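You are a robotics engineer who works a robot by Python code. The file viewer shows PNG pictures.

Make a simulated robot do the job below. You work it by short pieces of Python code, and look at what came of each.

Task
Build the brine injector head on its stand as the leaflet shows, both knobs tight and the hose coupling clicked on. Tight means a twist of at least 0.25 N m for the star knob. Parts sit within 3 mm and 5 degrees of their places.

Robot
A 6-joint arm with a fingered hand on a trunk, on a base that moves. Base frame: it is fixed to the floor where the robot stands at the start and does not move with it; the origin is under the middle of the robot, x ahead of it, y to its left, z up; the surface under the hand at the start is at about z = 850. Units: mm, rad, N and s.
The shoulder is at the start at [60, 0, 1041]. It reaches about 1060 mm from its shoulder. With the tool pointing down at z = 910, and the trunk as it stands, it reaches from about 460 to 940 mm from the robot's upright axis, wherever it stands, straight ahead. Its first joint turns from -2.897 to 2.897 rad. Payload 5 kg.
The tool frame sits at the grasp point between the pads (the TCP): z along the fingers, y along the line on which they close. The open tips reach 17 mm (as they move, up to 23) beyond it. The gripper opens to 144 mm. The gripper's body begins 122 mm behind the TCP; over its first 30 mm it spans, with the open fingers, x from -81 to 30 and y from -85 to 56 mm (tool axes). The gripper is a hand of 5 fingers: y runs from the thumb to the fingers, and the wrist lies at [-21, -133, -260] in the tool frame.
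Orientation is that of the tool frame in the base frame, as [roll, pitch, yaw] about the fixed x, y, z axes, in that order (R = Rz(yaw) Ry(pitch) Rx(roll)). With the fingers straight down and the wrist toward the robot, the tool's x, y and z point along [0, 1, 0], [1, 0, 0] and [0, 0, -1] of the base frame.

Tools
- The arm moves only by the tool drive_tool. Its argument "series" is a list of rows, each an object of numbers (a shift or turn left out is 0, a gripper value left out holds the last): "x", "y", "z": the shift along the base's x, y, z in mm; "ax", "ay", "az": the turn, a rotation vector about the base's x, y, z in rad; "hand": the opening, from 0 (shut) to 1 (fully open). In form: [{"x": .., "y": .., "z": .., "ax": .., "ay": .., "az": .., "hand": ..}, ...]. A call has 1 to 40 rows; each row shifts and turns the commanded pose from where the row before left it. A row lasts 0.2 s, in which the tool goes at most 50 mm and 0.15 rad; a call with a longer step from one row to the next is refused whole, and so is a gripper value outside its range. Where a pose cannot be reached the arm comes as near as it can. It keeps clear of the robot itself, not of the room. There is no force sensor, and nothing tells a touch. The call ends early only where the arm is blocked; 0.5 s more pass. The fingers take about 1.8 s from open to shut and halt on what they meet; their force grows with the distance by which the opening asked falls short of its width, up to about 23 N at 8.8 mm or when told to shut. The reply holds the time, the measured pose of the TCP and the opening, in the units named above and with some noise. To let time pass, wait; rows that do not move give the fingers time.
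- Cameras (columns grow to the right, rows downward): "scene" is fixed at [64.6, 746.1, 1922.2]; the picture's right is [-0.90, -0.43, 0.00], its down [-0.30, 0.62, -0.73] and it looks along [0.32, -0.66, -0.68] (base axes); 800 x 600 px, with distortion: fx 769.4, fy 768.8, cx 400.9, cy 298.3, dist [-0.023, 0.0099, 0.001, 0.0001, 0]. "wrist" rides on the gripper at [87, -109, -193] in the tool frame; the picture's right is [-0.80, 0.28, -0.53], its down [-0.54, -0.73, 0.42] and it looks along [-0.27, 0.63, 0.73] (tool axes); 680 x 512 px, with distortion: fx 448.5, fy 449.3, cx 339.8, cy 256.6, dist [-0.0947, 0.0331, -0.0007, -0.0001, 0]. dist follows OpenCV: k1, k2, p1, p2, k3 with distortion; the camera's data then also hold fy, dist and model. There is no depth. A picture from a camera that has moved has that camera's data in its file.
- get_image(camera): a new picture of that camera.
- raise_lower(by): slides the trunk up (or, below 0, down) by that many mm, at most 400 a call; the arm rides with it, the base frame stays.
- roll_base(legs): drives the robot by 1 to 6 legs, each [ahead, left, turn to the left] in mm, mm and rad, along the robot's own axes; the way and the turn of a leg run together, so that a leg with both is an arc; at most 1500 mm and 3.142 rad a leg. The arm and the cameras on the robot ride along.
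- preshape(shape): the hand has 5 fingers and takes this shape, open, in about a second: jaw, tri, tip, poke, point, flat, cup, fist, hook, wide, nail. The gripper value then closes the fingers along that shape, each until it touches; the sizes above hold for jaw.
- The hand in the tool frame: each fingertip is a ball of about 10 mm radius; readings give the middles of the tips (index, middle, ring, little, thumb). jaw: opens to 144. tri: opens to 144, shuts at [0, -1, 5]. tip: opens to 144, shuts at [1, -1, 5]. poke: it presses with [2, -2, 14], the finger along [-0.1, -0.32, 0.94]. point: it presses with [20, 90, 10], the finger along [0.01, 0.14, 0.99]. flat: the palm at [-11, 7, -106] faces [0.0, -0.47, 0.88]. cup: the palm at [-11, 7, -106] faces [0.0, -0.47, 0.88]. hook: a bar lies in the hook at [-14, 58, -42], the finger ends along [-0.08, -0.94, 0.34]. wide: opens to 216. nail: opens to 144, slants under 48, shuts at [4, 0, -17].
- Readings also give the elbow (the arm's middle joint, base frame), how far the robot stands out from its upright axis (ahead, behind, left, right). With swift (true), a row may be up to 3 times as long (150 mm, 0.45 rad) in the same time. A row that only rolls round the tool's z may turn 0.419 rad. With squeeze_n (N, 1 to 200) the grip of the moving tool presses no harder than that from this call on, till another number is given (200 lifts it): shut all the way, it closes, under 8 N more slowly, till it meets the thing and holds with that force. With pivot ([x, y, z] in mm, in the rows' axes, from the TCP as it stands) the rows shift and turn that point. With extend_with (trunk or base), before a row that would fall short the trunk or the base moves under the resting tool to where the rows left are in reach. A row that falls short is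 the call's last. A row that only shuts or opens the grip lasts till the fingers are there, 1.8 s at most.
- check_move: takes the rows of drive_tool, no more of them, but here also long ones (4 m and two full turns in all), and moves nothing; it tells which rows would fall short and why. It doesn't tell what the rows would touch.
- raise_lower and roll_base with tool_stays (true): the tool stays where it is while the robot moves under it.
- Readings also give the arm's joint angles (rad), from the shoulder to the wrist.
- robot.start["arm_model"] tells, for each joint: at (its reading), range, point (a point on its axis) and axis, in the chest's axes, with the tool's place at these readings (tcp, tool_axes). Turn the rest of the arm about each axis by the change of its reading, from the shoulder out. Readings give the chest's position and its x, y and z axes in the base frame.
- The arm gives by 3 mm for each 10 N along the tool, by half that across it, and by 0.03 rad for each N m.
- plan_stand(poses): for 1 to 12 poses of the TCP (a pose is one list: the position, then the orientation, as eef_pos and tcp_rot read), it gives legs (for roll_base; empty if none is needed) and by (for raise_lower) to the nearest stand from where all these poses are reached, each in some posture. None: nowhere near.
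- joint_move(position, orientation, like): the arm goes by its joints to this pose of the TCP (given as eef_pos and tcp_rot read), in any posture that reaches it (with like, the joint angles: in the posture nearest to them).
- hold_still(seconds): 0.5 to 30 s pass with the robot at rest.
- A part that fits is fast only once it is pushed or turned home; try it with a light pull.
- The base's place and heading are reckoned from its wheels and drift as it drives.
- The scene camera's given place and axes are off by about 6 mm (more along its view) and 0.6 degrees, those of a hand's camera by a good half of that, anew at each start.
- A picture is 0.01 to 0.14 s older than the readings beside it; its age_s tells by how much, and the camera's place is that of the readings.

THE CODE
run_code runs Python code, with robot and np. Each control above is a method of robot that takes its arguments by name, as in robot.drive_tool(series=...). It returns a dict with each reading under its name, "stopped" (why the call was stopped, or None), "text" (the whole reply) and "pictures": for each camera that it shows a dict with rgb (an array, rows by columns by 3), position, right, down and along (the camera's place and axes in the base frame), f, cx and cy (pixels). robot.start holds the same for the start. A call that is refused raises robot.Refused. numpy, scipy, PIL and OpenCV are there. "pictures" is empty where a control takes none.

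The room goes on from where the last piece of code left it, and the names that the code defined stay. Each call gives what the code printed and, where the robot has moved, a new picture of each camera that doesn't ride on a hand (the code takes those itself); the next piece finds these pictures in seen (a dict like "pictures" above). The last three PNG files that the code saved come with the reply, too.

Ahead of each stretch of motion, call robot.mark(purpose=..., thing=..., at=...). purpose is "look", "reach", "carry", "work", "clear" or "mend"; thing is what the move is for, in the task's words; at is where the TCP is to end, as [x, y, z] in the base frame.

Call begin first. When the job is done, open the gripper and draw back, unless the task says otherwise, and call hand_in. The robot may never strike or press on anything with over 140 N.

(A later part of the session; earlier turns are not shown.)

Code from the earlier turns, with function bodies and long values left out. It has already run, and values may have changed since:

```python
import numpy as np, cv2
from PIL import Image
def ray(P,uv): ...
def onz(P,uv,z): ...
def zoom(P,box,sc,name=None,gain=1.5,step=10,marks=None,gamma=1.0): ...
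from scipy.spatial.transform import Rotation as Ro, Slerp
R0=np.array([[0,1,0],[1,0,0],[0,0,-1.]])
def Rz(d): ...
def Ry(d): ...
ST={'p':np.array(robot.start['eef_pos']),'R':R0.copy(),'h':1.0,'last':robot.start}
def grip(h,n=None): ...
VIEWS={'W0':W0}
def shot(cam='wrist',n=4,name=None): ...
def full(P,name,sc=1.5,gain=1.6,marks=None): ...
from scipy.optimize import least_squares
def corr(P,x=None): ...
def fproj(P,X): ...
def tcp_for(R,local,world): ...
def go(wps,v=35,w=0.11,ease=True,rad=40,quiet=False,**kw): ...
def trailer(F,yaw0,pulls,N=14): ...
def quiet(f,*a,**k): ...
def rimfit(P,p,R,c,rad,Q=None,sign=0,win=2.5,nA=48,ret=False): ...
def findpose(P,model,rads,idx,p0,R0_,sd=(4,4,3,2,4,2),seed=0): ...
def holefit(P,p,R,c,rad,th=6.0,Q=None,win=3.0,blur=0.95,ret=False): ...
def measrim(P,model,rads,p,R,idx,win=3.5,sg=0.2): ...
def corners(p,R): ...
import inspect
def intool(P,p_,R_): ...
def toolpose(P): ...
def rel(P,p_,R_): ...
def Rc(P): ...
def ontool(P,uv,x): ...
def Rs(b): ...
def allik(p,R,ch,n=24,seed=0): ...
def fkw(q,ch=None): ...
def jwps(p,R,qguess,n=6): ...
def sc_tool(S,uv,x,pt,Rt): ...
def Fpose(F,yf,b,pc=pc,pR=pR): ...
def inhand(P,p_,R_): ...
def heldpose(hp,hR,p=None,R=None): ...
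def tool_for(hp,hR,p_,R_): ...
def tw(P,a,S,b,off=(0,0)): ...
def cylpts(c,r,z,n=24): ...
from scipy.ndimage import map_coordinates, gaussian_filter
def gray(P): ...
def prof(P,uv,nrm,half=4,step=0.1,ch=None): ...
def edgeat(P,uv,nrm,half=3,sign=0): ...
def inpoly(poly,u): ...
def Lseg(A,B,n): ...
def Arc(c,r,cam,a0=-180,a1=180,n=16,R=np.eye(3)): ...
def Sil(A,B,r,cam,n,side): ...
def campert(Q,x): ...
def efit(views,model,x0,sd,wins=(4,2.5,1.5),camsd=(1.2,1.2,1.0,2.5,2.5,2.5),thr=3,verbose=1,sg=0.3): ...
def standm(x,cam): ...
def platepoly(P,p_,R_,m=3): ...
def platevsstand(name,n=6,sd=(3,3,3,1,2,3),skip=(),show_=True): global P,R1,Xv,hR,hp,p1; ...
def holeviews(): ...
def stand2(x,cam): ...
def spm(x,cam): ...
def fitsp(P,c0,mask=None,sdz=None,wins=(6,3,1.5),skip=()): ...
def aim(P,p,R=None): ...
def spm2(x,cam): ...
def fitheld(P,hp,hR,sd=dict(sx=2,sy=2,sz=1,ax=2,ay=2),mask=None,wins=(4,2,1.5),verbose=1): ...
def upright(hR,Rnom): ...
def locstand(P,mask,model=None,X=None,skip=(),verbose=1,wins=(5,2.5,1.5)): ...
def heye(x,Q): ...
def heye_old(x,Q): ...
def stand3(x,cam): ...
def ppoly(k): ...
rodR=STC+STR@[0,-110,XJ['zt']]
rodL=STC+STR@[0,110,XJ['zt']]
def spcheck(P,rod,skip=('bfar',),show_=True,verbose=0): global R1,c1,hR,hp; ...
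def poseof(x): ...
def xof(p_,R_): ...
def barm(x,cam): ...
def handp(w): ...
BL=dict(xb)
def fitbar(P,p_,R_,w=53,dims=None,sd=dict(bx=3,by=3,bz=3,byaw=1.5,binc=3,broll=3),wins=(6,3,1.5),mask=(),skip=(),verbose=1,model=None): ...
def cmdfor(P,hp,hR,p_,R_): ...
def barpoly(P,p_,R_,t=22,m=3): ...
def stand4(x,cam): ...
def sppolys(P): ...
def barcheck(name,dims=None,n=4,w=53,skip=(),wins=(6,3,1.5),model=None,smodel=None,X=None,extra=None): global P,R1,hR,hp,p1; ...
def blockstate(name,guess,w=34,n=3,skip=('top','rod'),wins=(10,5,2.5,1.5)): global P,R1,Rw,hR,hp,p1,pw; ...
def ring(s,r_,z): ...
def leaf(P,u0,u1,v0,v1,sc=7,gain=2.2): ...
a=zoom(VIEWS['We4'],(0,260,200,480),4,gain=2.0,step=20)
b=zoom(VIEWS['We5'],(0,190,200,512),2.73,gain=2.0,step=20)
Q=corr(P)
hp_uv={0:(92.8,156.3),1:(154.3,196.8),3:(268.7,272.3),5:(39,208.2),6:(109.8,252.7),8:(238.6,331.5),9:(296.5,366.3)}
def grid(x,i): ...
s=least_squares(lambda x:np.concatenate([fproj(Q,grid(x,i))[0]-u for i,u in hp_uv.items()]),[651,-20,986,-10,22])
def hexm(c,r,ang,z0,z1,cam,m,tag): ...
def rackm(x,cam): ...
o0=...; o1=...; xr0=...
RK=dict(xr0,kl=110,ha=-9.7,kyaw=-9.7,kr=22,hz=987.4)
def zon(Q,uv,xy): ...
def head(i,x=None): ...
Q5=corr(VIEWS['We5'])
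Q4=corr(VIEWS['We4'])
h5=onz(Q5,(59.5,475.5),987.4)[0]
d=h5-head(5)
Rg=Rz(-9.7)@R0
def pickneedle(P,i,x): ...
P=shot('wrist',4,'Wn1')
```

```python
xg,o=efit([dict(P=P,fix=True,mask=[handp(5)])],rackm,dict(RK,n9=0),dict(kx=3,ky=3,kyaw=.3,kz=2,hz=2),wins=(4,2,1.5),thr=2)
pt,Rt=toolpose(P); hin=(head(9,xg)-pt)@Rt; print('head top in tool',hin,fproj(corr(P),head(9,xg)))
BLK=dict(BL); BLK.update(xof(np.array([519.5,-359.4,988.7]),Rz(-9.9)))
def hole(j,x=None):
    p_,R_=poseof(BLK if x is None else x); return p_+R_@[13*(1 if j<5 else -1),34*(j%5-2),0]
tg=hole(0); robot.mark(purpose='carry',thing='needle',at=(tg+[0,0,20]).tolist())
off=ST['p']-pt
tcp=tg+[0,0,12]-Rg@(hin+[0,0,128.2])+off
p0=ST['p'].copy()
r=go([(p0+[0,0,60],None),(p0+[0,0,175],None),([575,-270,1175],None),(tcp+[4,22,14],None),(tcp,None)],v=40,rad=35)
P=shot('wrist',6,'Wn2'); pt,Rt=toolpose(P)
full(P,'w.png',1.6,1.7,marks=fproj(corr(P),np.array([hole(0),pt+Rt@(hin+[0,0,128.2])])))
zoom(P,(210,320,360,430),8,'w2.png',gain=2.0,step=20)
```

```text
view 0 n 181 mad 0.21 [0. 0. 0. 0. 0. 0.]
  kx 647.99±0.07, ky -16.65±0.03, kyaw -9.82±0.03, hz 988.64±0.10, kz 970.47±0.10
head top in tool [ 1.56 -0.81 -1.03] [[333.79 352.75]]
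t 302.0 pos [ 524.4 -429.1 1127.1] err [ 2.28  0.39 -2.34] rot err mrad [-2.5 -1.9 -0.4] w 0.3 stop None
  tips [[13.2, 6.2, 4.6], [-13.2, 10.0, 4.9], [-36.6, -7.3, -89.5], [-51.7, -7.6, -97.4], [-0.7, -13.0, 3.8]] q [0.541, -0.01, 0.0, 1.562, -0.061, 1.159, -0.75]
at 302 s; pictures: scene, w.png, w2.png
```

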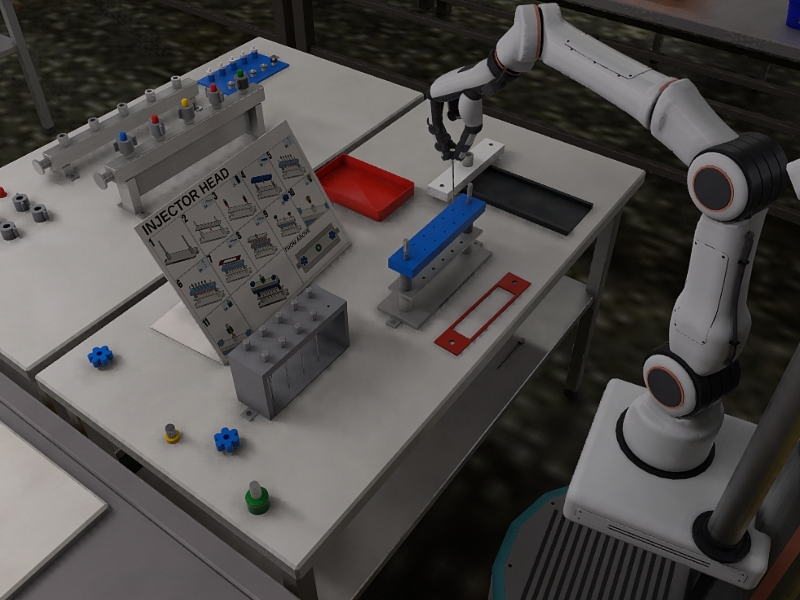

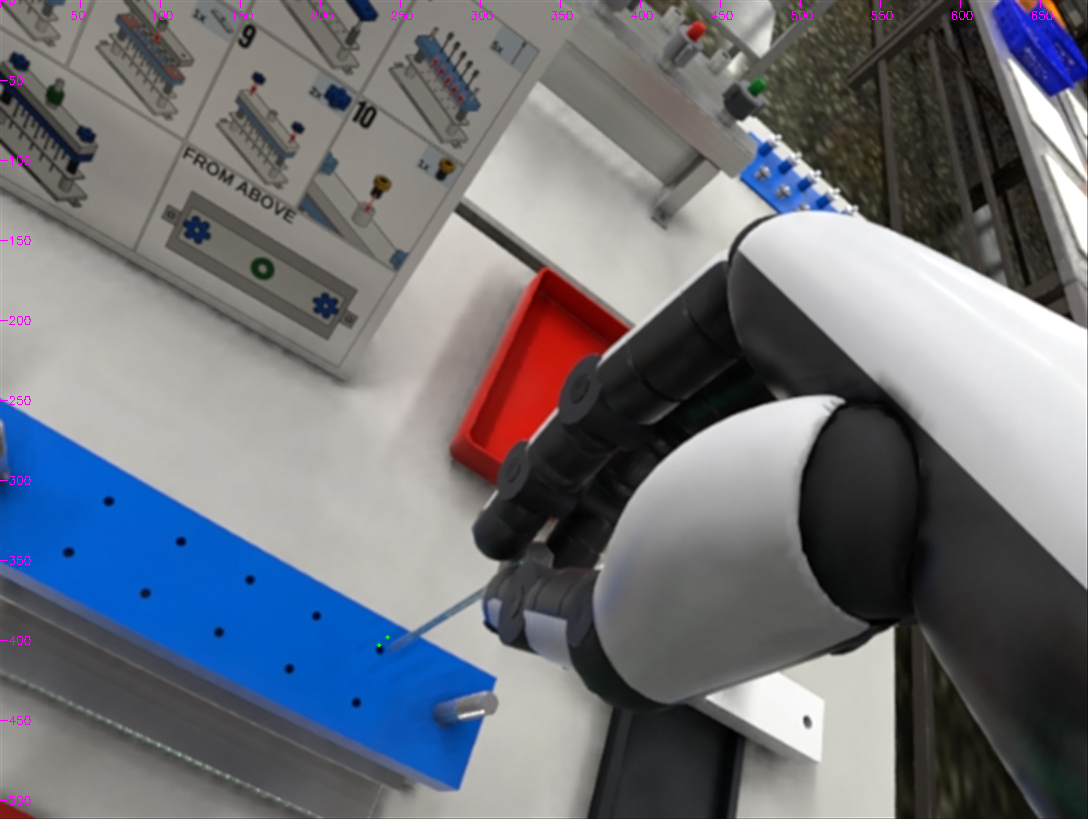

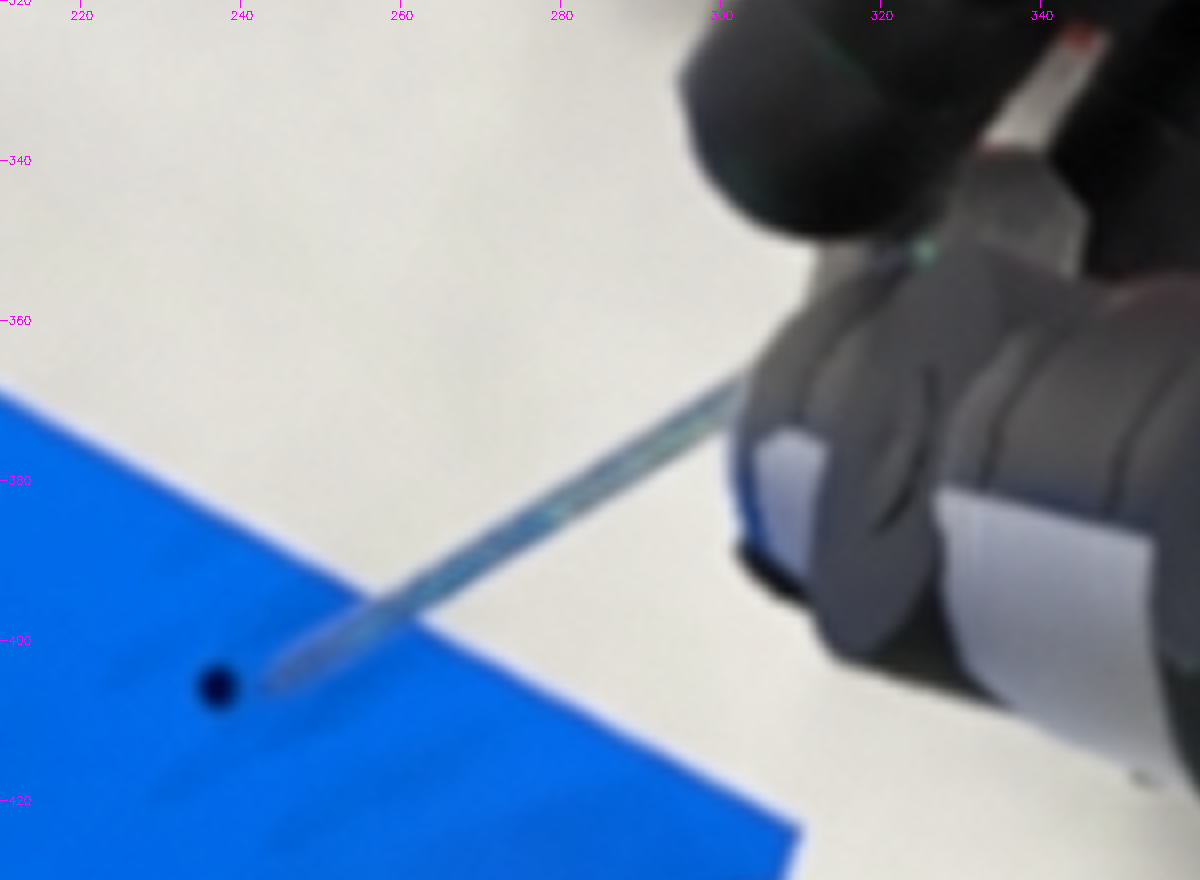

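```python
from scipy.special import erf
def tipfit(P,uv0,dirv,Lc=4.0,w=2.3,ch=0,span=(-5,14),sig=0.9):
    g=P['fl'][...,ch]; d=np.array(dirv)/np.linalg.norm(dirv)
    x0,y0=int(round(uv0[0])),int(round(uv0[1])); Y,X=np.mgrid[y0-20:y0+21,x0-20:x0+21]; Y=np.clip(Y,0,511)
    a=(X-uv0[0])*d[0]+(Y-uv0[1])*d[1]; b=-(X-uv0[0])*d[1]+(Y-uv0[1])*d[0]; m=(a>span[0])&(a<span[1])&(np.abs(b)<6)
    X,Y=X[m],Y[m]; v=g[Y,X]; ks=np.array([-1.5,-.75,0,.75,1.5])*sig; kw=np.exp(-0.5*(ks/sig)**2); kw/=kw.sum()
    def mod(x):
        a=(X-x[0])*d[0]+(Y-x[1])*d[1]; b=-(X-x[0])*d[1]+(Y-x[1])*d[0]; o=0
        for k,ww in zip(ks,kw):
            h=w*np.clip((a+k)/Lc,0,1); o=o+ww*0.5*(erf((b+h)/(sig*1.414))-erf((b-h)/(sig*1.414)))
        return x[3]+x[2]*o
    s=least_squares(lambda x:mod(x)-v,[uv0[0],uv0[1],v.max()-np.median(v),np.median(v)],loss='soft_l1',f_scale=4)
    return s.x[:2],s.x[2],np.sqrt(np.mean(s.fun**2))
def findtip(P,hw,tipw,rad=22,step=1.0):
    # search the picture for the needle's end: a thin line from the head that stops
    Q=corr(P); uh,ut=fproj(Q,np.array([hw,tipw])); f=P['fl']; g=cv2.GaussianBlur((f[...,0]/(f[...,2]+12)).astype(np.float32),(0,0),0.8)
    dy,dx=np.mgrid[-rad:rad+.1:step,-rad:rad+.1:step]; C=ut+np.c_[dx.ravel(),dy.ravel()]; D=uh-C; D/=np.linalg.norm(D,axis=1)[:,None]; N=np.c_[-D[:,1],D[:,0]]
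    def smp(a,b): q=C+a*D+b*N; return map_coordinates(g,[q[:,1],q[:,0]],order=1,mode='nearest')
    on=np.min([smp(a,0)-np.maximum(smp(a,5),smp(a,-5)) for a in(3.5,5.5,7.5)],0); off=np.max([smp(a,0) for a in(-1.5,-3.5)],0)
    sc=on-off; i=sc.argmax(); return C[i],D[i],sc[i]
def blockfit(P,mask=(),verbose=0,x0=None,wins=(5,2.5,1.5),skip=()):
    x,o=efit([dict(P=P,fix=True,mask=[handp(3)]+list(mask),skip=('big','Ev')+tuple(skip))],barm,dict(BLK if x0 is None else x0),dict(bx=3,by=3,bz=1.5,byaw=.3,binc=.2,broll=.2),wins=wins,verbose=verbose); return x,o[0]
NL=128.2
def needlecheck(j,name=None,n=4,pic=True,tipguess=None,filled=()):
    global P,ND
    P=shot('wrist',n,name); pt,Rt=toolpose(P); Q=corr(P)
    hw=pt+Rt@ND['head']; u0,d,sc=findtip(P,hw,pt+Rt@ND['tip'],rad=ND.get('rad',22))
    u,amp,rms=tipfit(P,u0,d); dv=ray(Q,u)[0]; o=Q['position']-hw; bq=o@dv; tip=Q['position']+dv*(-bq+np.sqrt(bq*bq-o@o+NL**2))
    ND['tip']=(tip-pt)@Rt; ND['rad']=10
    npoly=np.array([u-2.5*d+4*np.r_[-d[1],d[0]],u-2.5*d-4*np.r_[-d[1],d[0]],u+90*d-6*np.r_[-d[1],d[0]],u+90*d+6*np.r_[-d[1],d[0]]])
    masks=[npoly]+[cv2.convexHull(fproj(Q,np.vstack([cylpts(hole(k),9,988),cylpts(hole(k),9,1010)])).astype(np.float32))[:,0] for k in filled]
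    masks+=[cv2.convexHull(fproj(Q,np.vstack([cylpts(c,8,988),cylpts(c,8,1036)])).astype(np.float32))[:,0] for c in(rodL,rodR)]
    xb,ob=blockfit(P,masks); pb,Rb=poseof(xb); h=hole(j,xb); e=tip-h; ax=(hw-tip)/NL
    print('  tip',u.round(1),'sc %.2f amp %.0f rms %.1f'%(sc,amp,rms),'tip-hole',e.round(2),'lean deg',np.degrees(ax[:2]).round(2),'tip in tool',ND['tip'].round(1),'block',pb.round(1),'n',ob['ok'].sum())
    if pic:
        c=u.round().astype(int); zoom(P,(c[0]-35,c[1]-35,c[0]+45,c[1]+25),9,'w.png',gain=2.0,step=20,marks=np.vstack([u,fproj(Q,np.array([h,[tip[0],tip[1],h[2]]]))]))
    ND.update(e=e,ax=ax,tipw=tip,hole=h,xb=xb,hw=hw); return e,ax
pt,Rt=toolpose(P); Q=corr(P); dv=ray(Q,(337.3,347.5))[0]@Rt; o=(Q['position']-pt)@Rt; hd=o+dv*(-1-o[2])/dv[2]; print(hd)
ND=dict(head=hd,tip=hd+[0,0,128])
e,ax=needlecheck(0,'Wn2')
```

```text
[ 0.6   2.97 -1.  ]
  tip [242.1 406. ] sc 0.18 amp 32 rms 3.7 tip-hole [-2.24  0.2  12.31] lean deg [4.07 0.09] tip in tool [ -0.9  -6.1 126.9] block [ 517.8 -360.7  987.1] n 180
at 302 s; pictures: w.png
```

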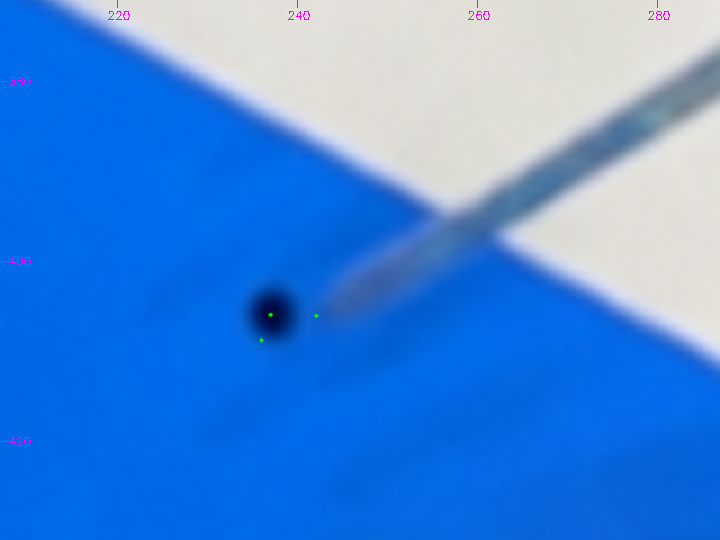

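```python
def needlemove(zrel,gain=1.0,rotgain=1.0,v=8,bias=(0,0)):
    pt,Rt=toolpose(P); M=Ro.from_rotvec(rotgain*np.cross(ND['ax'],[0,0,1])).as_matrix()
    e=ND['e']; newtip=ND['tipw']-np.r_[gain*(e[:2]-bias),e[2]-zrel]
    return go([aim(P,newtip+M@(pt-ND['tipw']),M@Rt)],v=v,w=0.04,quiet=True)
r=needlemove(3.5); e,ax=needlecheck(0,'Wn3')
```

```text
tip [242.8 405.5] sc 0.19 amp 30 rms 3.9 tip-hole [-0.01 -0.02  3.24] lean deg [-0.11  0.2 ] tip in tool [ -1.3  -5.5 126.9] block [ 516.9 -359.2  988.4] n 176
at 303 s; pictures: scene, w.png
```

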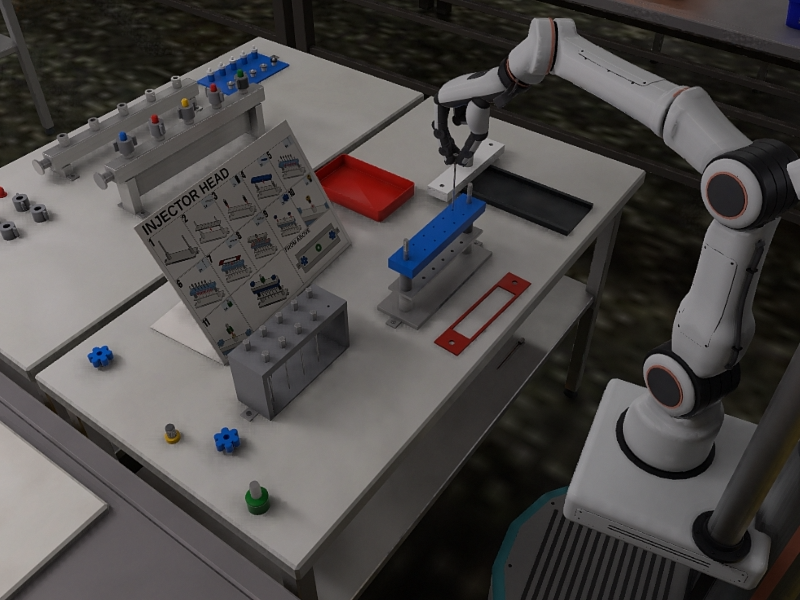

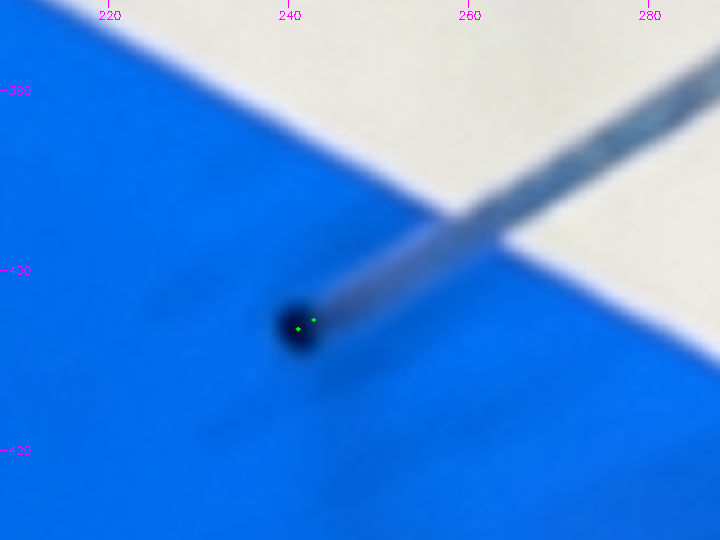

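```python
r=go([(ST['p']+[0.2,-0.2,-13],None)],v=6)
def lookin(j,name=None,sc=7):
    global P
    P=shot('wrist',3,name); Q=corr(P); pt,Rt=toolpose(P); c=fproj(Q,hole(j,ND['xb']))[0].round().astype(int)
    return zoom(P,(220,325,365,425),sc,'w.png',gain=2.0,step=20,marks=fproj(Q,np.array([pt+Rt@ND['head'],pt+Rt@ND['tip']])))
_=lookin(0,'Wn4')
```

```text
t 304.2 pos [ 517.3 -428.3 1106.1] err [ 1.75  1.79 -1.64] rot err mrad [-0.5  2.5  1.2] w 0.3 stop None
  tips [[13.2, 6.2, 4.6], [-13.2, 10.0, 4.9], [-36.6, -7.3, -89.5], [-51.7, -7.6, -97.4], [-0.7, -13.0, 3.8]] q [0.572, -0.072, 0.0, 1.703, 0.075, 1.014, -0.794]
at 304 s; pictures: scene, w.png
```

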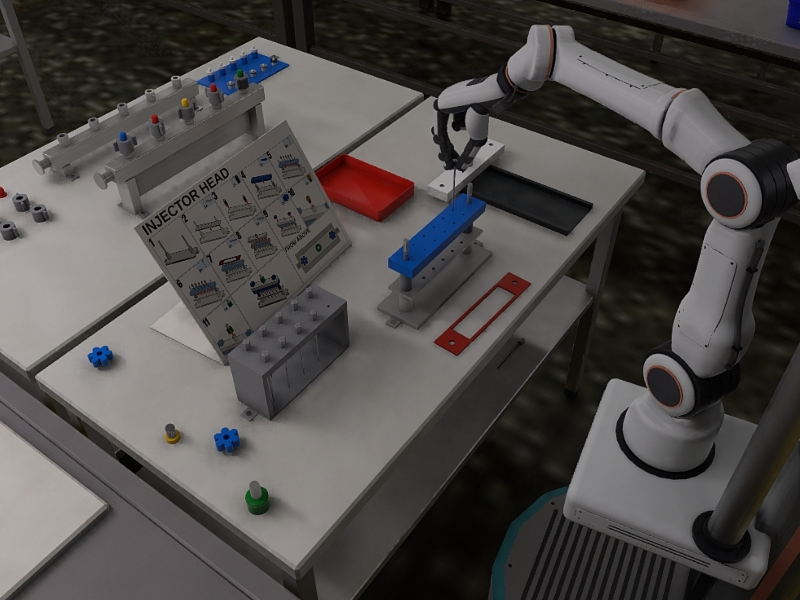

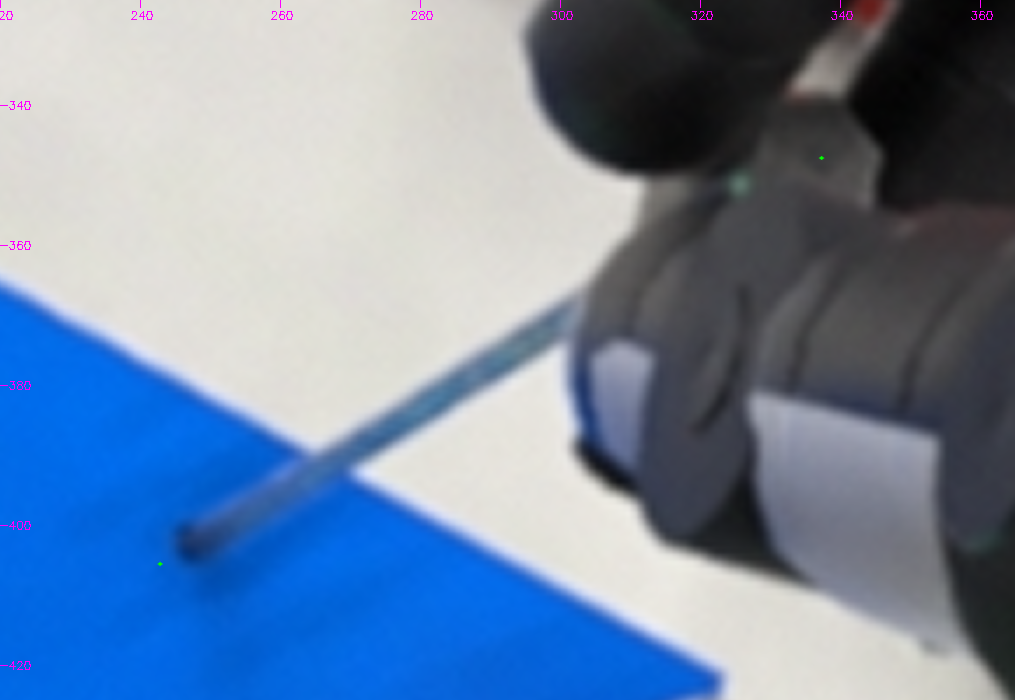

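```python
def headcheck(j,filled=(),name=None,pic=True):
    global P
    P=shot('wrist',3,name); Q=corr(P); pt,Rt=toolpose(P); hw=pt+Rt@ND['head']
    masks=[cv2.convexHull(fproj(Q,np.vstack([cylpts(hole(k),9,988),cylpts(hole(k),9,1010)])).astype(np.float32))[:,0] for k in filled]
    masks+=[cv2.convexHull(fproj(Q,np.vstack([cylpts(c,8,988),cylpts(c,8,1036)])).astype(np.float32))[:,0] for c in(rodL,rodR)]
    masks+=[cv2.convexHull(fproj(Q,np.vstack([cylpts(hole(j),5,988),cylpts(hole(j),5,hw[2])])).astype(np.float32))[:,0]]
    xb,ob=blockfit(P,masks); h=hole(j,xb); e=hw-h-[0,0,18.2]; ND['xb']=xb
    print('  head-hole',e.round(2),'n',ob['ok'].sum())
    if pic: zoom(P,(230,300,390,420),6,'w.png',gain=2.0,step=20,marks=fproj(Q,np.array([hw,h])))
    return e
r=go([(ST['p']+[0,0,-54],None)],v=22)
e=headcheck(0,name='Wn5')
```

```text
t 305.3 pos [ 516.8 -429.7 1050.6] err [ 1.25  0.39 -3.14] rot err mrad [0.7 3.3 1.2] w 0.3 stop None
  tips [[13.2, 6.2, 4.6], [-13.2, 10.0, 4.9], [-36.6, -7.3, -89.5], [-51.7, -7.6, -97.4], [-0.7, -13.0, 3.8]] q [0.574, -0.065, 0.0, 1.833, 0.168, 0.866, -0.822]
  head-hole [-0.09 -0.9  44.95] n 165
at 305 s; pictures: scene, w.png
```

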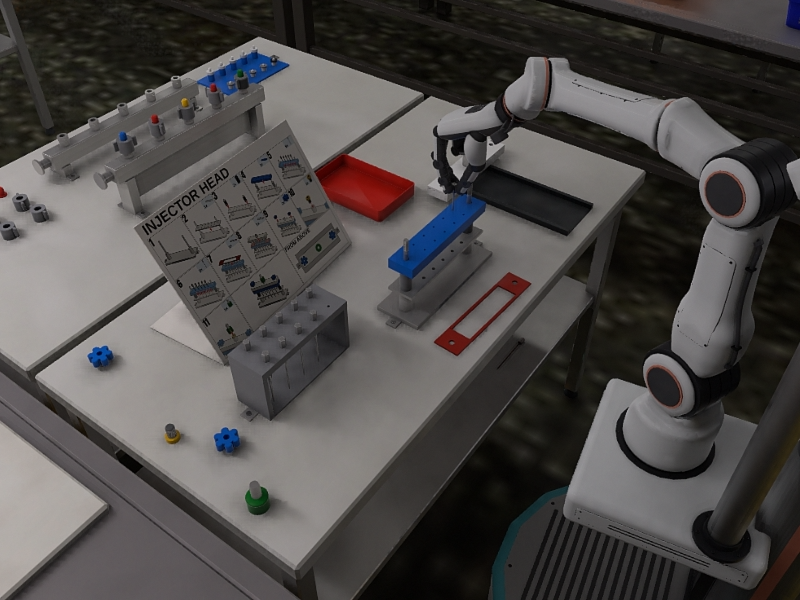

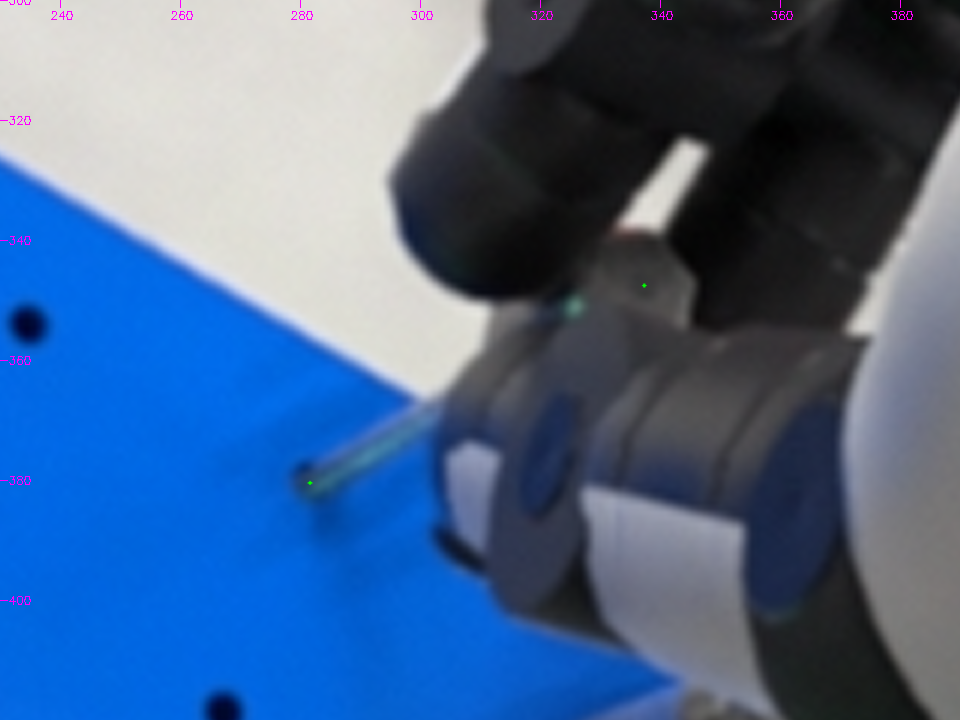

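```python
r=go([(ST['p']+[0,0.5,-45.5],None)],v=14)
e=headcheck(0,name='Wn6')
if abs(e[2])<2.5:
    robot.mark(purpose='clear',thing='needle',at=(ST['p']+[0,0,50]).tolist())
    r=grip(0.13,200)
    r=go([(ST['p']+[0,0,45],None)],v=25)
    P=shot('wrist',3,'Wn7'); zoom(P,(150,260,390,440),4,'w2.png',gain=2.0,step=20)
    S=shot('scene',4); zoom(S,(375,170,505,335),6,'s.png',gain=1.7)
```

```text
t 306.8 pos [ 517.2 -430.8 1006.5] err [ 1.65 -1.21 -1.74] rot err mrad [-1.  -0.4  1.2] w 0.2 stop None
  tips [[13.2, 6.2, 4.6], [-13.2, 10.0, 4.9], [-36.6, -7.3, -89.5], [-51.7, -7.6, -97.4], [0.2, -11.5, 3.8]] q [0.574, -0.045, 0.0, 1.92, 0.251, 0.749, -0.857]
  head-hole [ 0.26 -0.86  1.18] n 152
t 308.3 pos [ 517.4 -430.9 1006.9] err [ 1.85 -1.31 -1.34] rot err mrad [-0.5  2.5  1.2] w 23.1 stop None
  tips [[12.4, 19.3, 5.2], [-13.1, 20.3, 4.8], [-35.5, -7.9, -81.0], [-52.6, -13.1, -89.0], [0.0, -23.9, 4.6]] q [0.574, -0.045, 0.0, 1.918, 0.25, 0.75, -0.855]
t 309.3 pos [ 515.6 -428.6 1052. ] err [ 0.05  0.99 -1.24] rot err mrad [-1.6  1.7  0.2] w 18.0 stop None
  tips [[12.4, 19.3, 5.2], [-13.1, 20.3, 4.8], [-36.3, -9.6, -79.0], [-51.9, -12.4, -88.5], [0.2, -20.6, 5.6]] q [0.572, -0.07, 0.0, 1.833, 0.162, 0.869, -0.819]
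at 309 s; pictures: scene, w.png, w2.png, s.png
```

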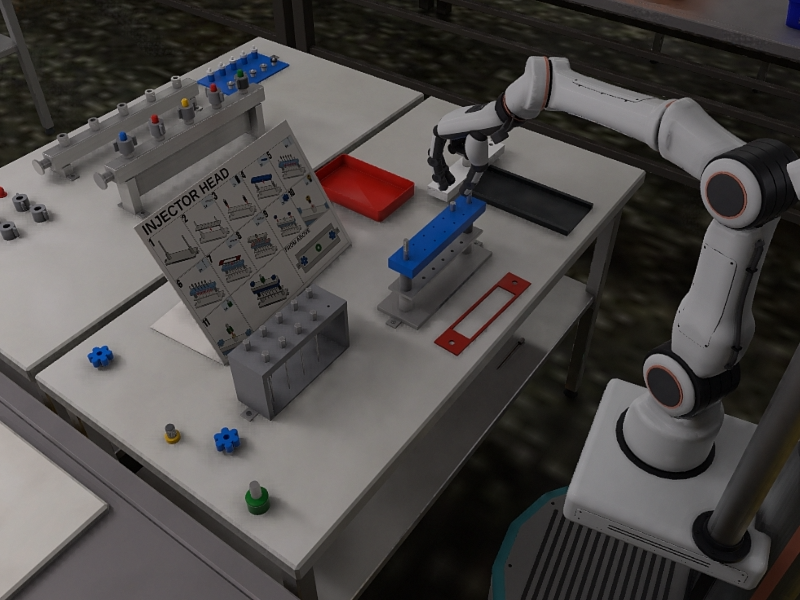

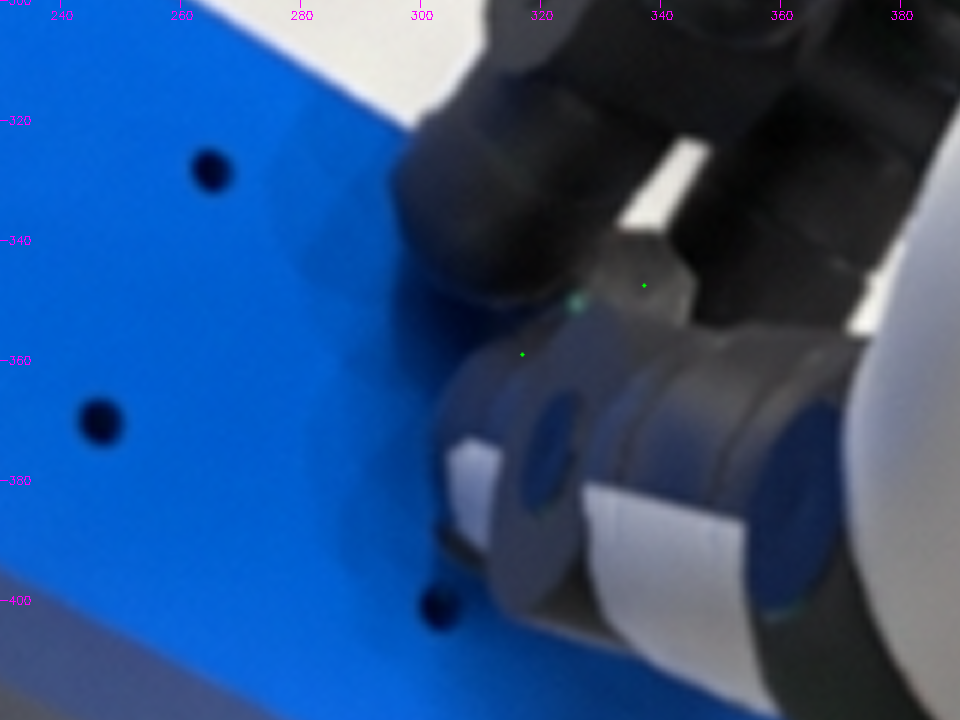

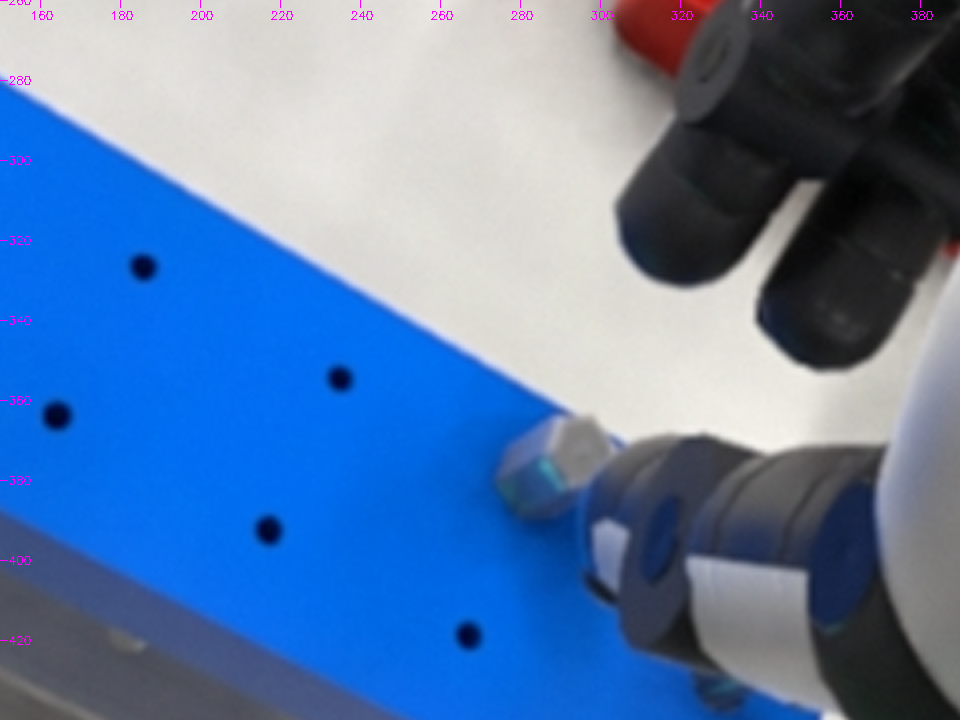

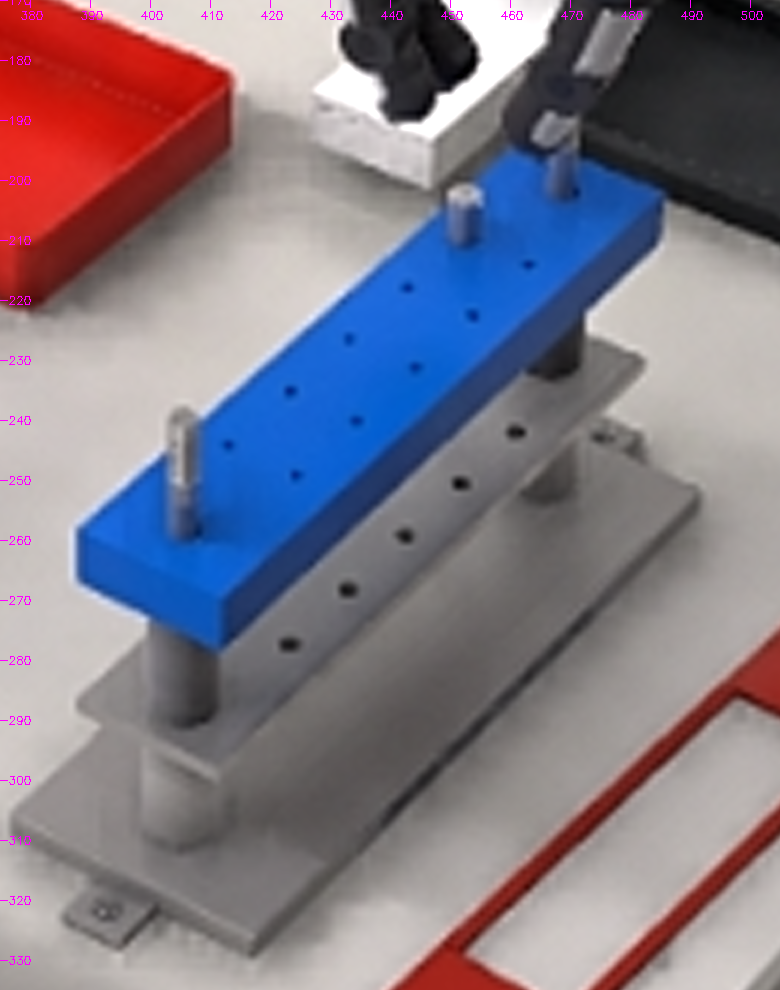

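```python
LEFT={i:1 for i in range(10)}; LEFT[9]=0; FILLED=[0]
RN=Rz(-9.7)@Ry(-4)@R0
BLK.update(bx=518.3,by=-359.6,bz=988.3)
def headz(P,j,xb=None):
    xb=ND['xb'] if xb is None else xb; h=hole(j,xb)
    def mdl(x,cam):
        m={}; c=np.array([h[0],h[1],h[2]+x['dz']]); m['b']=Arc(c,5.9,cam,-75,75,10); m['t']=Arc(c+[0,0,17.8],5.8,cam,110,250,10); return m
    x,o=efit([dict(P=P,fix=True,mask=[handp(18)])],mdl,dict(dz=0),dict(dz=5),wins=(4,2),verbose=0,thr=2); return round(float(x['dz']),1),int(o[0]['ok'].sum())
e=headcheck(0,pic=False); print('seat',headz(P,0))
def rackfit(P,w,verbose=0):
    x,o=efit([dict(P=P,fix=True,mask=[handp(w)])],rackm,dict(RK,**{'n%d'%i:v for i,v in LEFT.items()}),dict(kx=3,ky=3,kyaw=.2,kz=1,hz=1),wins=(6,3,1.5),thr=2,verbose=verbose)
    print('  rack',np.round([x[k] for k in('kx','ky','kyaw','kz','hz')],1),'n',o[0]['ok'].sum()); return x,o[0]
OFF=np.array([-2.0,0,1.5])
def fetch(i,j):
    global P,ND
    h=head(i); pre=h+[0,0,38]+OFF; p0=ST['p'].copy()
    robot.mark(purpose='reach',thing='needle',at=h.round(0).tolist())
    RNc=aim(P,[0,0,0],RN)[1]
    W=[([p0[0]+4,p0[1]+12,max(p0[2],1068)],None,0.165),([560,-235,1075],RNc,0.165),(pre+[-4,-22,22],RNc,0.165),(pre,RNc,0.165)]
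    if p0[1]>-300: W=W[:1]+W[2:]
    go(W,v=45,rad=30,quiet=True)
    P=shot('wrist',3,'Np'); x,o=rackfit(P,22)
    if abs(x['kx']-RK['kx'])>5 or abs(x['ky']-RK['ky'])>5 or o['ok'].sum()<25: full(P,'w.png',1.4,1.7,marks=o['u']); raise Exception('rack fit')
    x['hz']=x['kz']+18.2; h=head(i,x); gp=tcp_for(RN,[0.3,0.0,4.8],h-[0,0,5.8]); cp,cR=aim(P,gp,RN)
    go([(cp+[0,0,18],cR),(cp,cR)],v=18,quiet=True); r=robot.drive_tool(series=[dict(hand=0.0)],squeeze_n=5); ST['h']=0; ST['last']=r
    LEFT[i]=0; P=shot('wrist',3,'Ng'); x,o=rackfit(P,5); x['hz']=x['kz']+18.2; pt,Rt=toolpose(P); hin=(head(i,x)-pt)@Rt
    print('  width',r['width'],'head in tool',hin.round(1),r['fingertips'][:2],r['fingertips'][4])
    if r['width']>7 or abs(hin[2]+1)>3.5: full(P,'w.png',1.4,1.7,marks=o['u']); raise Exception('grip')
    hd=np.array([0.6,3.0,hin[2]]); ND=dict(head=hd,tip=hd+RN.T@[0,0,-NL],rad=22)
    tg=hole(j); robot.mark(purpose='carry',thing='needle',at=(tg+[0,0,18]).round(0).tolist())
    tcp=tg+[0,0,10]-RN@ND['tip']+OFF; p0=ST['p'].copy()
    W=[(p0+[0,0,60],None),(p0+[0,0,178],None),([560,-245,1185],None),(tcp+[3,16,26],None),(tcp,None)]
    if j%5==4: W[2]=([560,-235,1185],None); W[3]=(tcp+[2,6,45],None)
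    go(W,v=45,rad=35,quiet=True)
    return needlecheck(j,'Nc',filled=FILLED)
e,ax=fetch(8,1)
zoom(P,(220,325,365,425),7,'w2.png',gain=2.0,step=20,marks=fproj(corr(P),np.array([ND['hw'],ND['tipw']])));
```

```text
head-hole [-0.73  0.05 46.98] n 166
seat (0.2, 14)
  rack [650.8 -16.4  -9.8 970.2 988.5] n 165
  rack [648.8 -16.4  -9.9 970.9 988.9] n 147
  width 3.1 head in tool [ 0.7 -0.  -1.2] [[11.7, 6.1, 5.6], [-12.7, 9.6, 5.2]] [0.6, -17.1, 4.4]
  tip [238.6 409.5] sc 0.16 amp 27 rms 3.0 tip-hole [-6.35  0.67  9.2 ] lean deg [ 1.56 -0.32] tip in tool [  0.6  -9.7 126.3] block [ 517.1 -358.6  987.9] n 181
at 319 s; pictures: scene, w.png, w2.png
```

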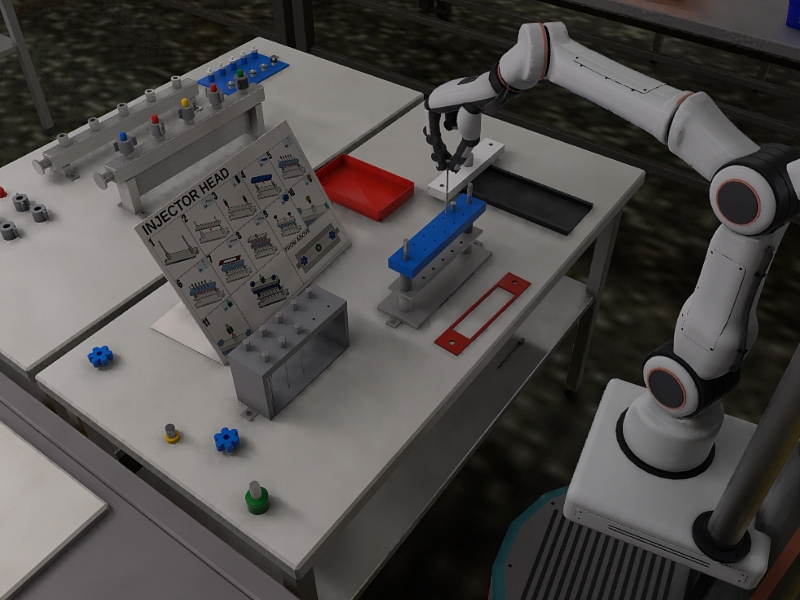

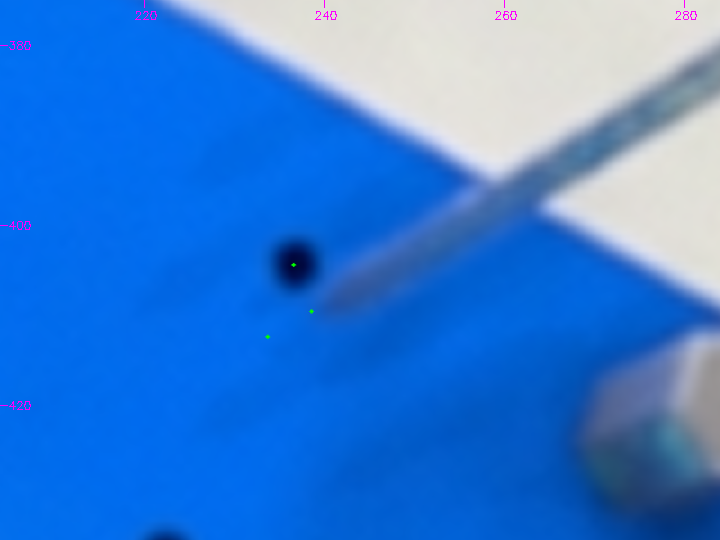

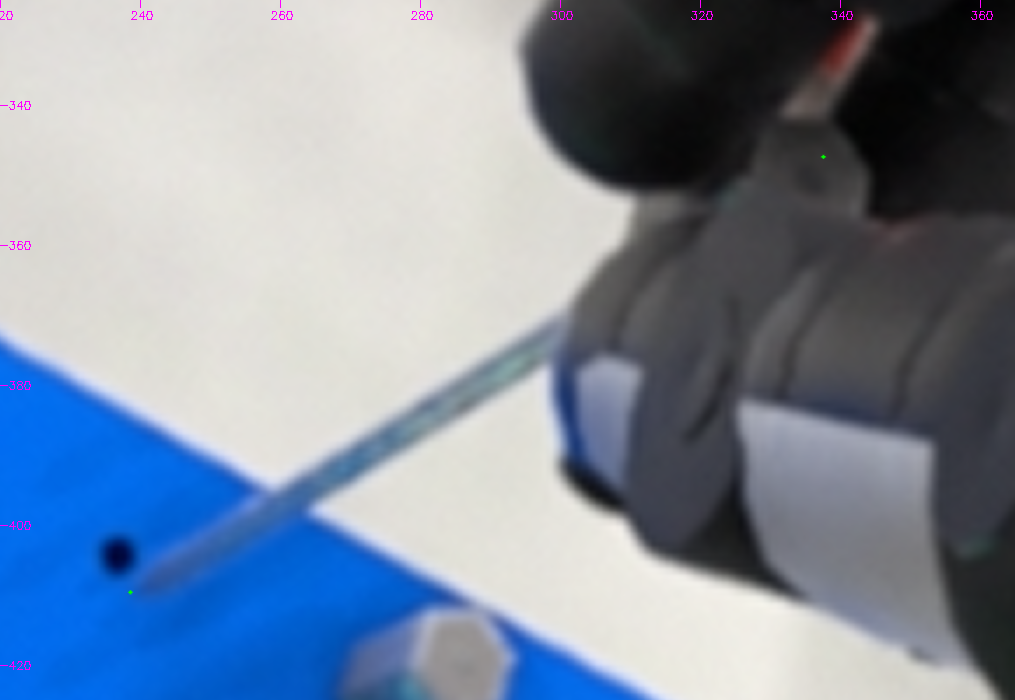

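```python
def headfit(P,hz):
    Q=corr(P); pt,Rt=toolpose(P); g=cv2.GaussianBlur(np.log(P['fl'].mean(2)+10).astype(np.float32),(0,0),0.7)
    gx=cv2.Sobel(g,cv2.CV_32F,1,0)/8; gy=cv2.Sobel(g,cv2.CV_32F,0,1)/8
    c0=pt+Rt@[0.6,1.5,hz]; u0=fproj(Q,c0)[0]; J=np.array([fproj(Q,c0+Rt[:,k])[0]-u0 for k in(0,1)]).T
    best=(-1,)
    D=np.array([(a,b) for a in np.arange(-3.5,3.6,.25) for b in np.arange(-4.5,4.6,.25)]); DU=D@J.T
    for ang in range(0,60,4):
        t=np.radians(ang+60*np.arange(7)); V=6.15*np.c_[np.cos(t),np.sin(t)]@J.T; S_=[];N_=[]
        for k in range(6):
            d=V[k+1]-V[k]; n=np.array([-d[1],d[0]])/np.linalg.norm(d)
            for f in(.15,.38,.62,.85):
                q=V[k]+f*d
                if q[1]<1.5+0.35*q[0]: S_.append(q);N_.append(n)
        S_=np.array(S_);N_=np.array(N_); U=u0+DU[:,None,:]+S_[None]
        s=np.abs(map_coordinates(gx,[U[...,1],U[...,0]],order=1)*N_[:,0]+map_coordinates(gy,[U[...,1],U[...,0]],order=1)*N_[:,1])
        sc=np.sqrt(np.minimum(s,0.15)).mean(1); k=sc.argmax()
        if sc[k]>best[0]: best=(sc[k],ang,D[k],u0+DU[k]+S_,u0+DU[k])
    return np.array([0.6+best[2][0],1.5+best[2][1],hz]),best
ims=[]
for k,hz in(('Wn2',-1),('Wn6',-1),('Nc',-1.2),('Ng',-1.2)):
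    hd,b=headfit(VIEWS[k],hz); print(k,hd,round(b[0],3),b[1],b[4].round(1)); ims.append(zoom(VIEWS[k],(315,328,355,368),7,gain=3,step=0,marks=np.vstack([b[3],b[4]])))
Image.fromarray(np.hstack(ims)).save('w2.png')
ND['head']=headfit(VIEWS['Nc'],-1.2)[0]
e,ax=needlecheck(1,'Nc',filled=FILLED,pic=False)
```

```text
Wn2 [ 1.1   2.25 -1.  ] 0.381 52 [336.2 348.2]
Wn6 [ 1.1  2.5 -1. ] 0.372 44 [336.3 347.8]
Nc [ 0.85  0.   -1.2 ] 0.369 24 [335.5 352. ]
Ng [ 1.1 -1.  -1.2] 0.362 24 [334.6 353.4]
  tip [238.5 409.3] sc 0.17 amp 28 rms 3.1 tip-hole [-6.13  0.66  8.95] lean deg [0.15 0.02] tip in tool [  0.6  -9.5 126.6] block [ 517.1 -358.6  987.9] n 181
at 319 s; pictures: w2.png
```

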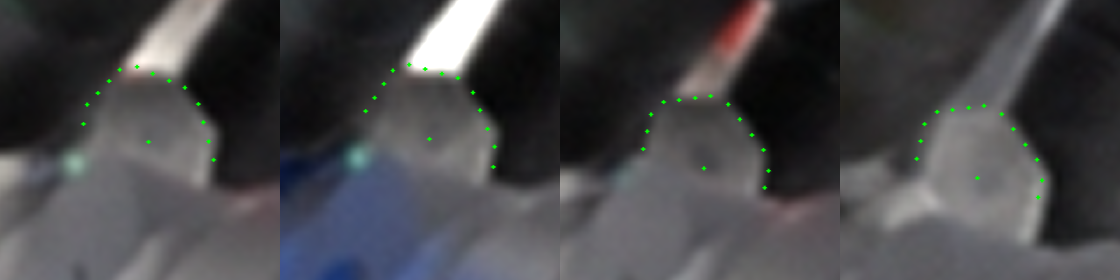

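```python
exec(inspect.getsource(headfit).replace('V=6.15*','V=5.6*'))
def crop(P,extra=()):
    pt,Rt=toolpose(P); return zoom(P,(225,325,365,425),3,gain=2.2,step=0,marks=fproj(corr(P),np.array([pt+Rt@ND['head']]+list(extra))))
def insert(j,drop=0.0,wopen=0.13):
    global P
    ims=[]
    ND['head']=headfit(P,ND['head'][2])[0]; e,ax=needlecheck(j,filled=FILLED,pic=False,n=3); ims.append(crop(P,[ND['tipw']])); tip0=ND['tip'].copy()
    if np.linalg.norm(e[:2])>14 or abs(e[2]-10)>6: raise Exception('tip far off')
    def savepics(): Image.fromarray(np.hstack(ims)).save('w.png')
    lean=np.linalg.norm(ax[:2])>np.radians(0.6)
    needlemove(3.5,rotgain=1.0 if lean else 0.0)
    for it in range(3):
        P=shot('wrist',3); xb,ob=blockfit(P,fillmasks(P)); pt,Rt=toolpose(P)
        e,ax=needlecheck(j,filled=FILLED,pic=False,n=3)
        t0=pt+Rt@tip0; e0=t0-ND['hole']; print('   by the first tip fit',e0.round(2))
        if np.linalg.norm(ND['tip']-tip0)<1.3: e=(e+2*e0)/3; ND['e']=e
        if np.linalg.norm(e[:2])<1.1: break
        needlemove(3.0,gain=0.8,rotgain=0.0,v=3)
    ims.append(crop(P,[ND['tipw']]))
    if np.linalg.norm(e[:2])>1.5: savepics(); raise Exception('not lined up')
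    go([(ST['p']+[-0.5*e[0],-0.5*e[1],-e[2]-9],None)],v=6,quiet=True)
    P=shot('wrist',3); hd,b=headfit(P,ND['head'][2]); ims.append(crop(P)); sh=np.linalg.norm(hd-ND['head']); print('  entered: head shift %.1f score %.2f'%(sh,b[0]))
    if sh>1.6 or b[0]<0.3: savepics(); raise Exception('not entered?')
    go([(ST['p']+[0,0,-54],None)],v=24,quiet=True)
    e=headcheck(j,filled=FILLED,pic=False); hd,b=headfit(P,ND['head'][2]); sh=np.linalg.norm(hd-ND['head']); ims.append(crop(P))
    if sh>1.8 or b[0]<0.3: savepics(); raise Exception('slipped at half way?')
    go([(ST['p']+[-0.7*e[0],-0.7*e[1],-8],None),(ST['p']+[-0.7*e[0],-0.7*e[1],-e[2]-0.8+drop],None)],v=14,rad=2,quiet=True)
    e=headcheck(j,filled=FILLED,pic=False); hd,b=headfit(P,ND['head'][2]); sh=np.linalg.norm(hd-ND['head']); ims.append(crop(P)); print('  home: head shift %.1f score %.2f'%(sh,b[0]))
    if sh>3 or b[0]<0.27 or abs(e[2]-drop)>3: savepics(); raise Exception('not home?')
    robot.mark(purpose='clear',thing='needle',at=(ST['p']+[0,0,50]).round(0).tolist())
    r=robot.drive_tool(series=[dict(hand=wopen)],squeeze_n=200); ST['h']=wopen; ST['last']=r
    go([(ST['p']+[0,0,45-drop],None)],v=28,quiet=True)
    headcheck(j,filled=FILLED,pic=False); FILLED.append(j); print('  seat',headz(P,j),'t',ST['last']['t']); ims.append(crop(P)); 
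    Image.fromarray(np.vstack([np.hstack(ims[:3]),np.hstack(ims[3:])])).save('w.png')
def fillmasks(P):
    Q=corr(P); return [cv2.convexHull(fproj(Q,np.vstack([cylpts(hole(k),9,988),cylpts(hole(k),9,1010)])).astype(np.float32))[:,0] for k in FILLED]
insert(1)
```

```text
tip [238.6 409.4] sc 0.15 amp 27 rms 3.0 tip-hole [-6.16  0.6   8.99] lean deg [0.41 0.12] tip in tool [  0.5  -9.5 126.6] block [ 517.1 -358.6  987.9] n 181
  tip [239.3 409. ] sc 0.15 amp 25 rms 3.4 tip-hole [ 1.3  -0.02  3.9 ] lean deg [0.31 0.45] tip in tool [  0.2  -9.  126.6] block [ 516.9 -360.   989. ] n 170
   by the first tip fit [0.85 0.4  3.9 ]
  entered: head shift 1.8 score 0.28
Traceback (most recent call last):
  File "code166", line 37, in <module>
    insert(1)
    ~~~~~~^^^
  File "code166", line 23, in insert
    if sh>1.6 or b[0]<0.3: savepics(); raise Exception('not entered?')
                                       ^^^^^^^^^^^^^^^^^^^^^^^^^^^^^^^
Exception: not entered?
at 321 s; pictures: scene, w.png
```

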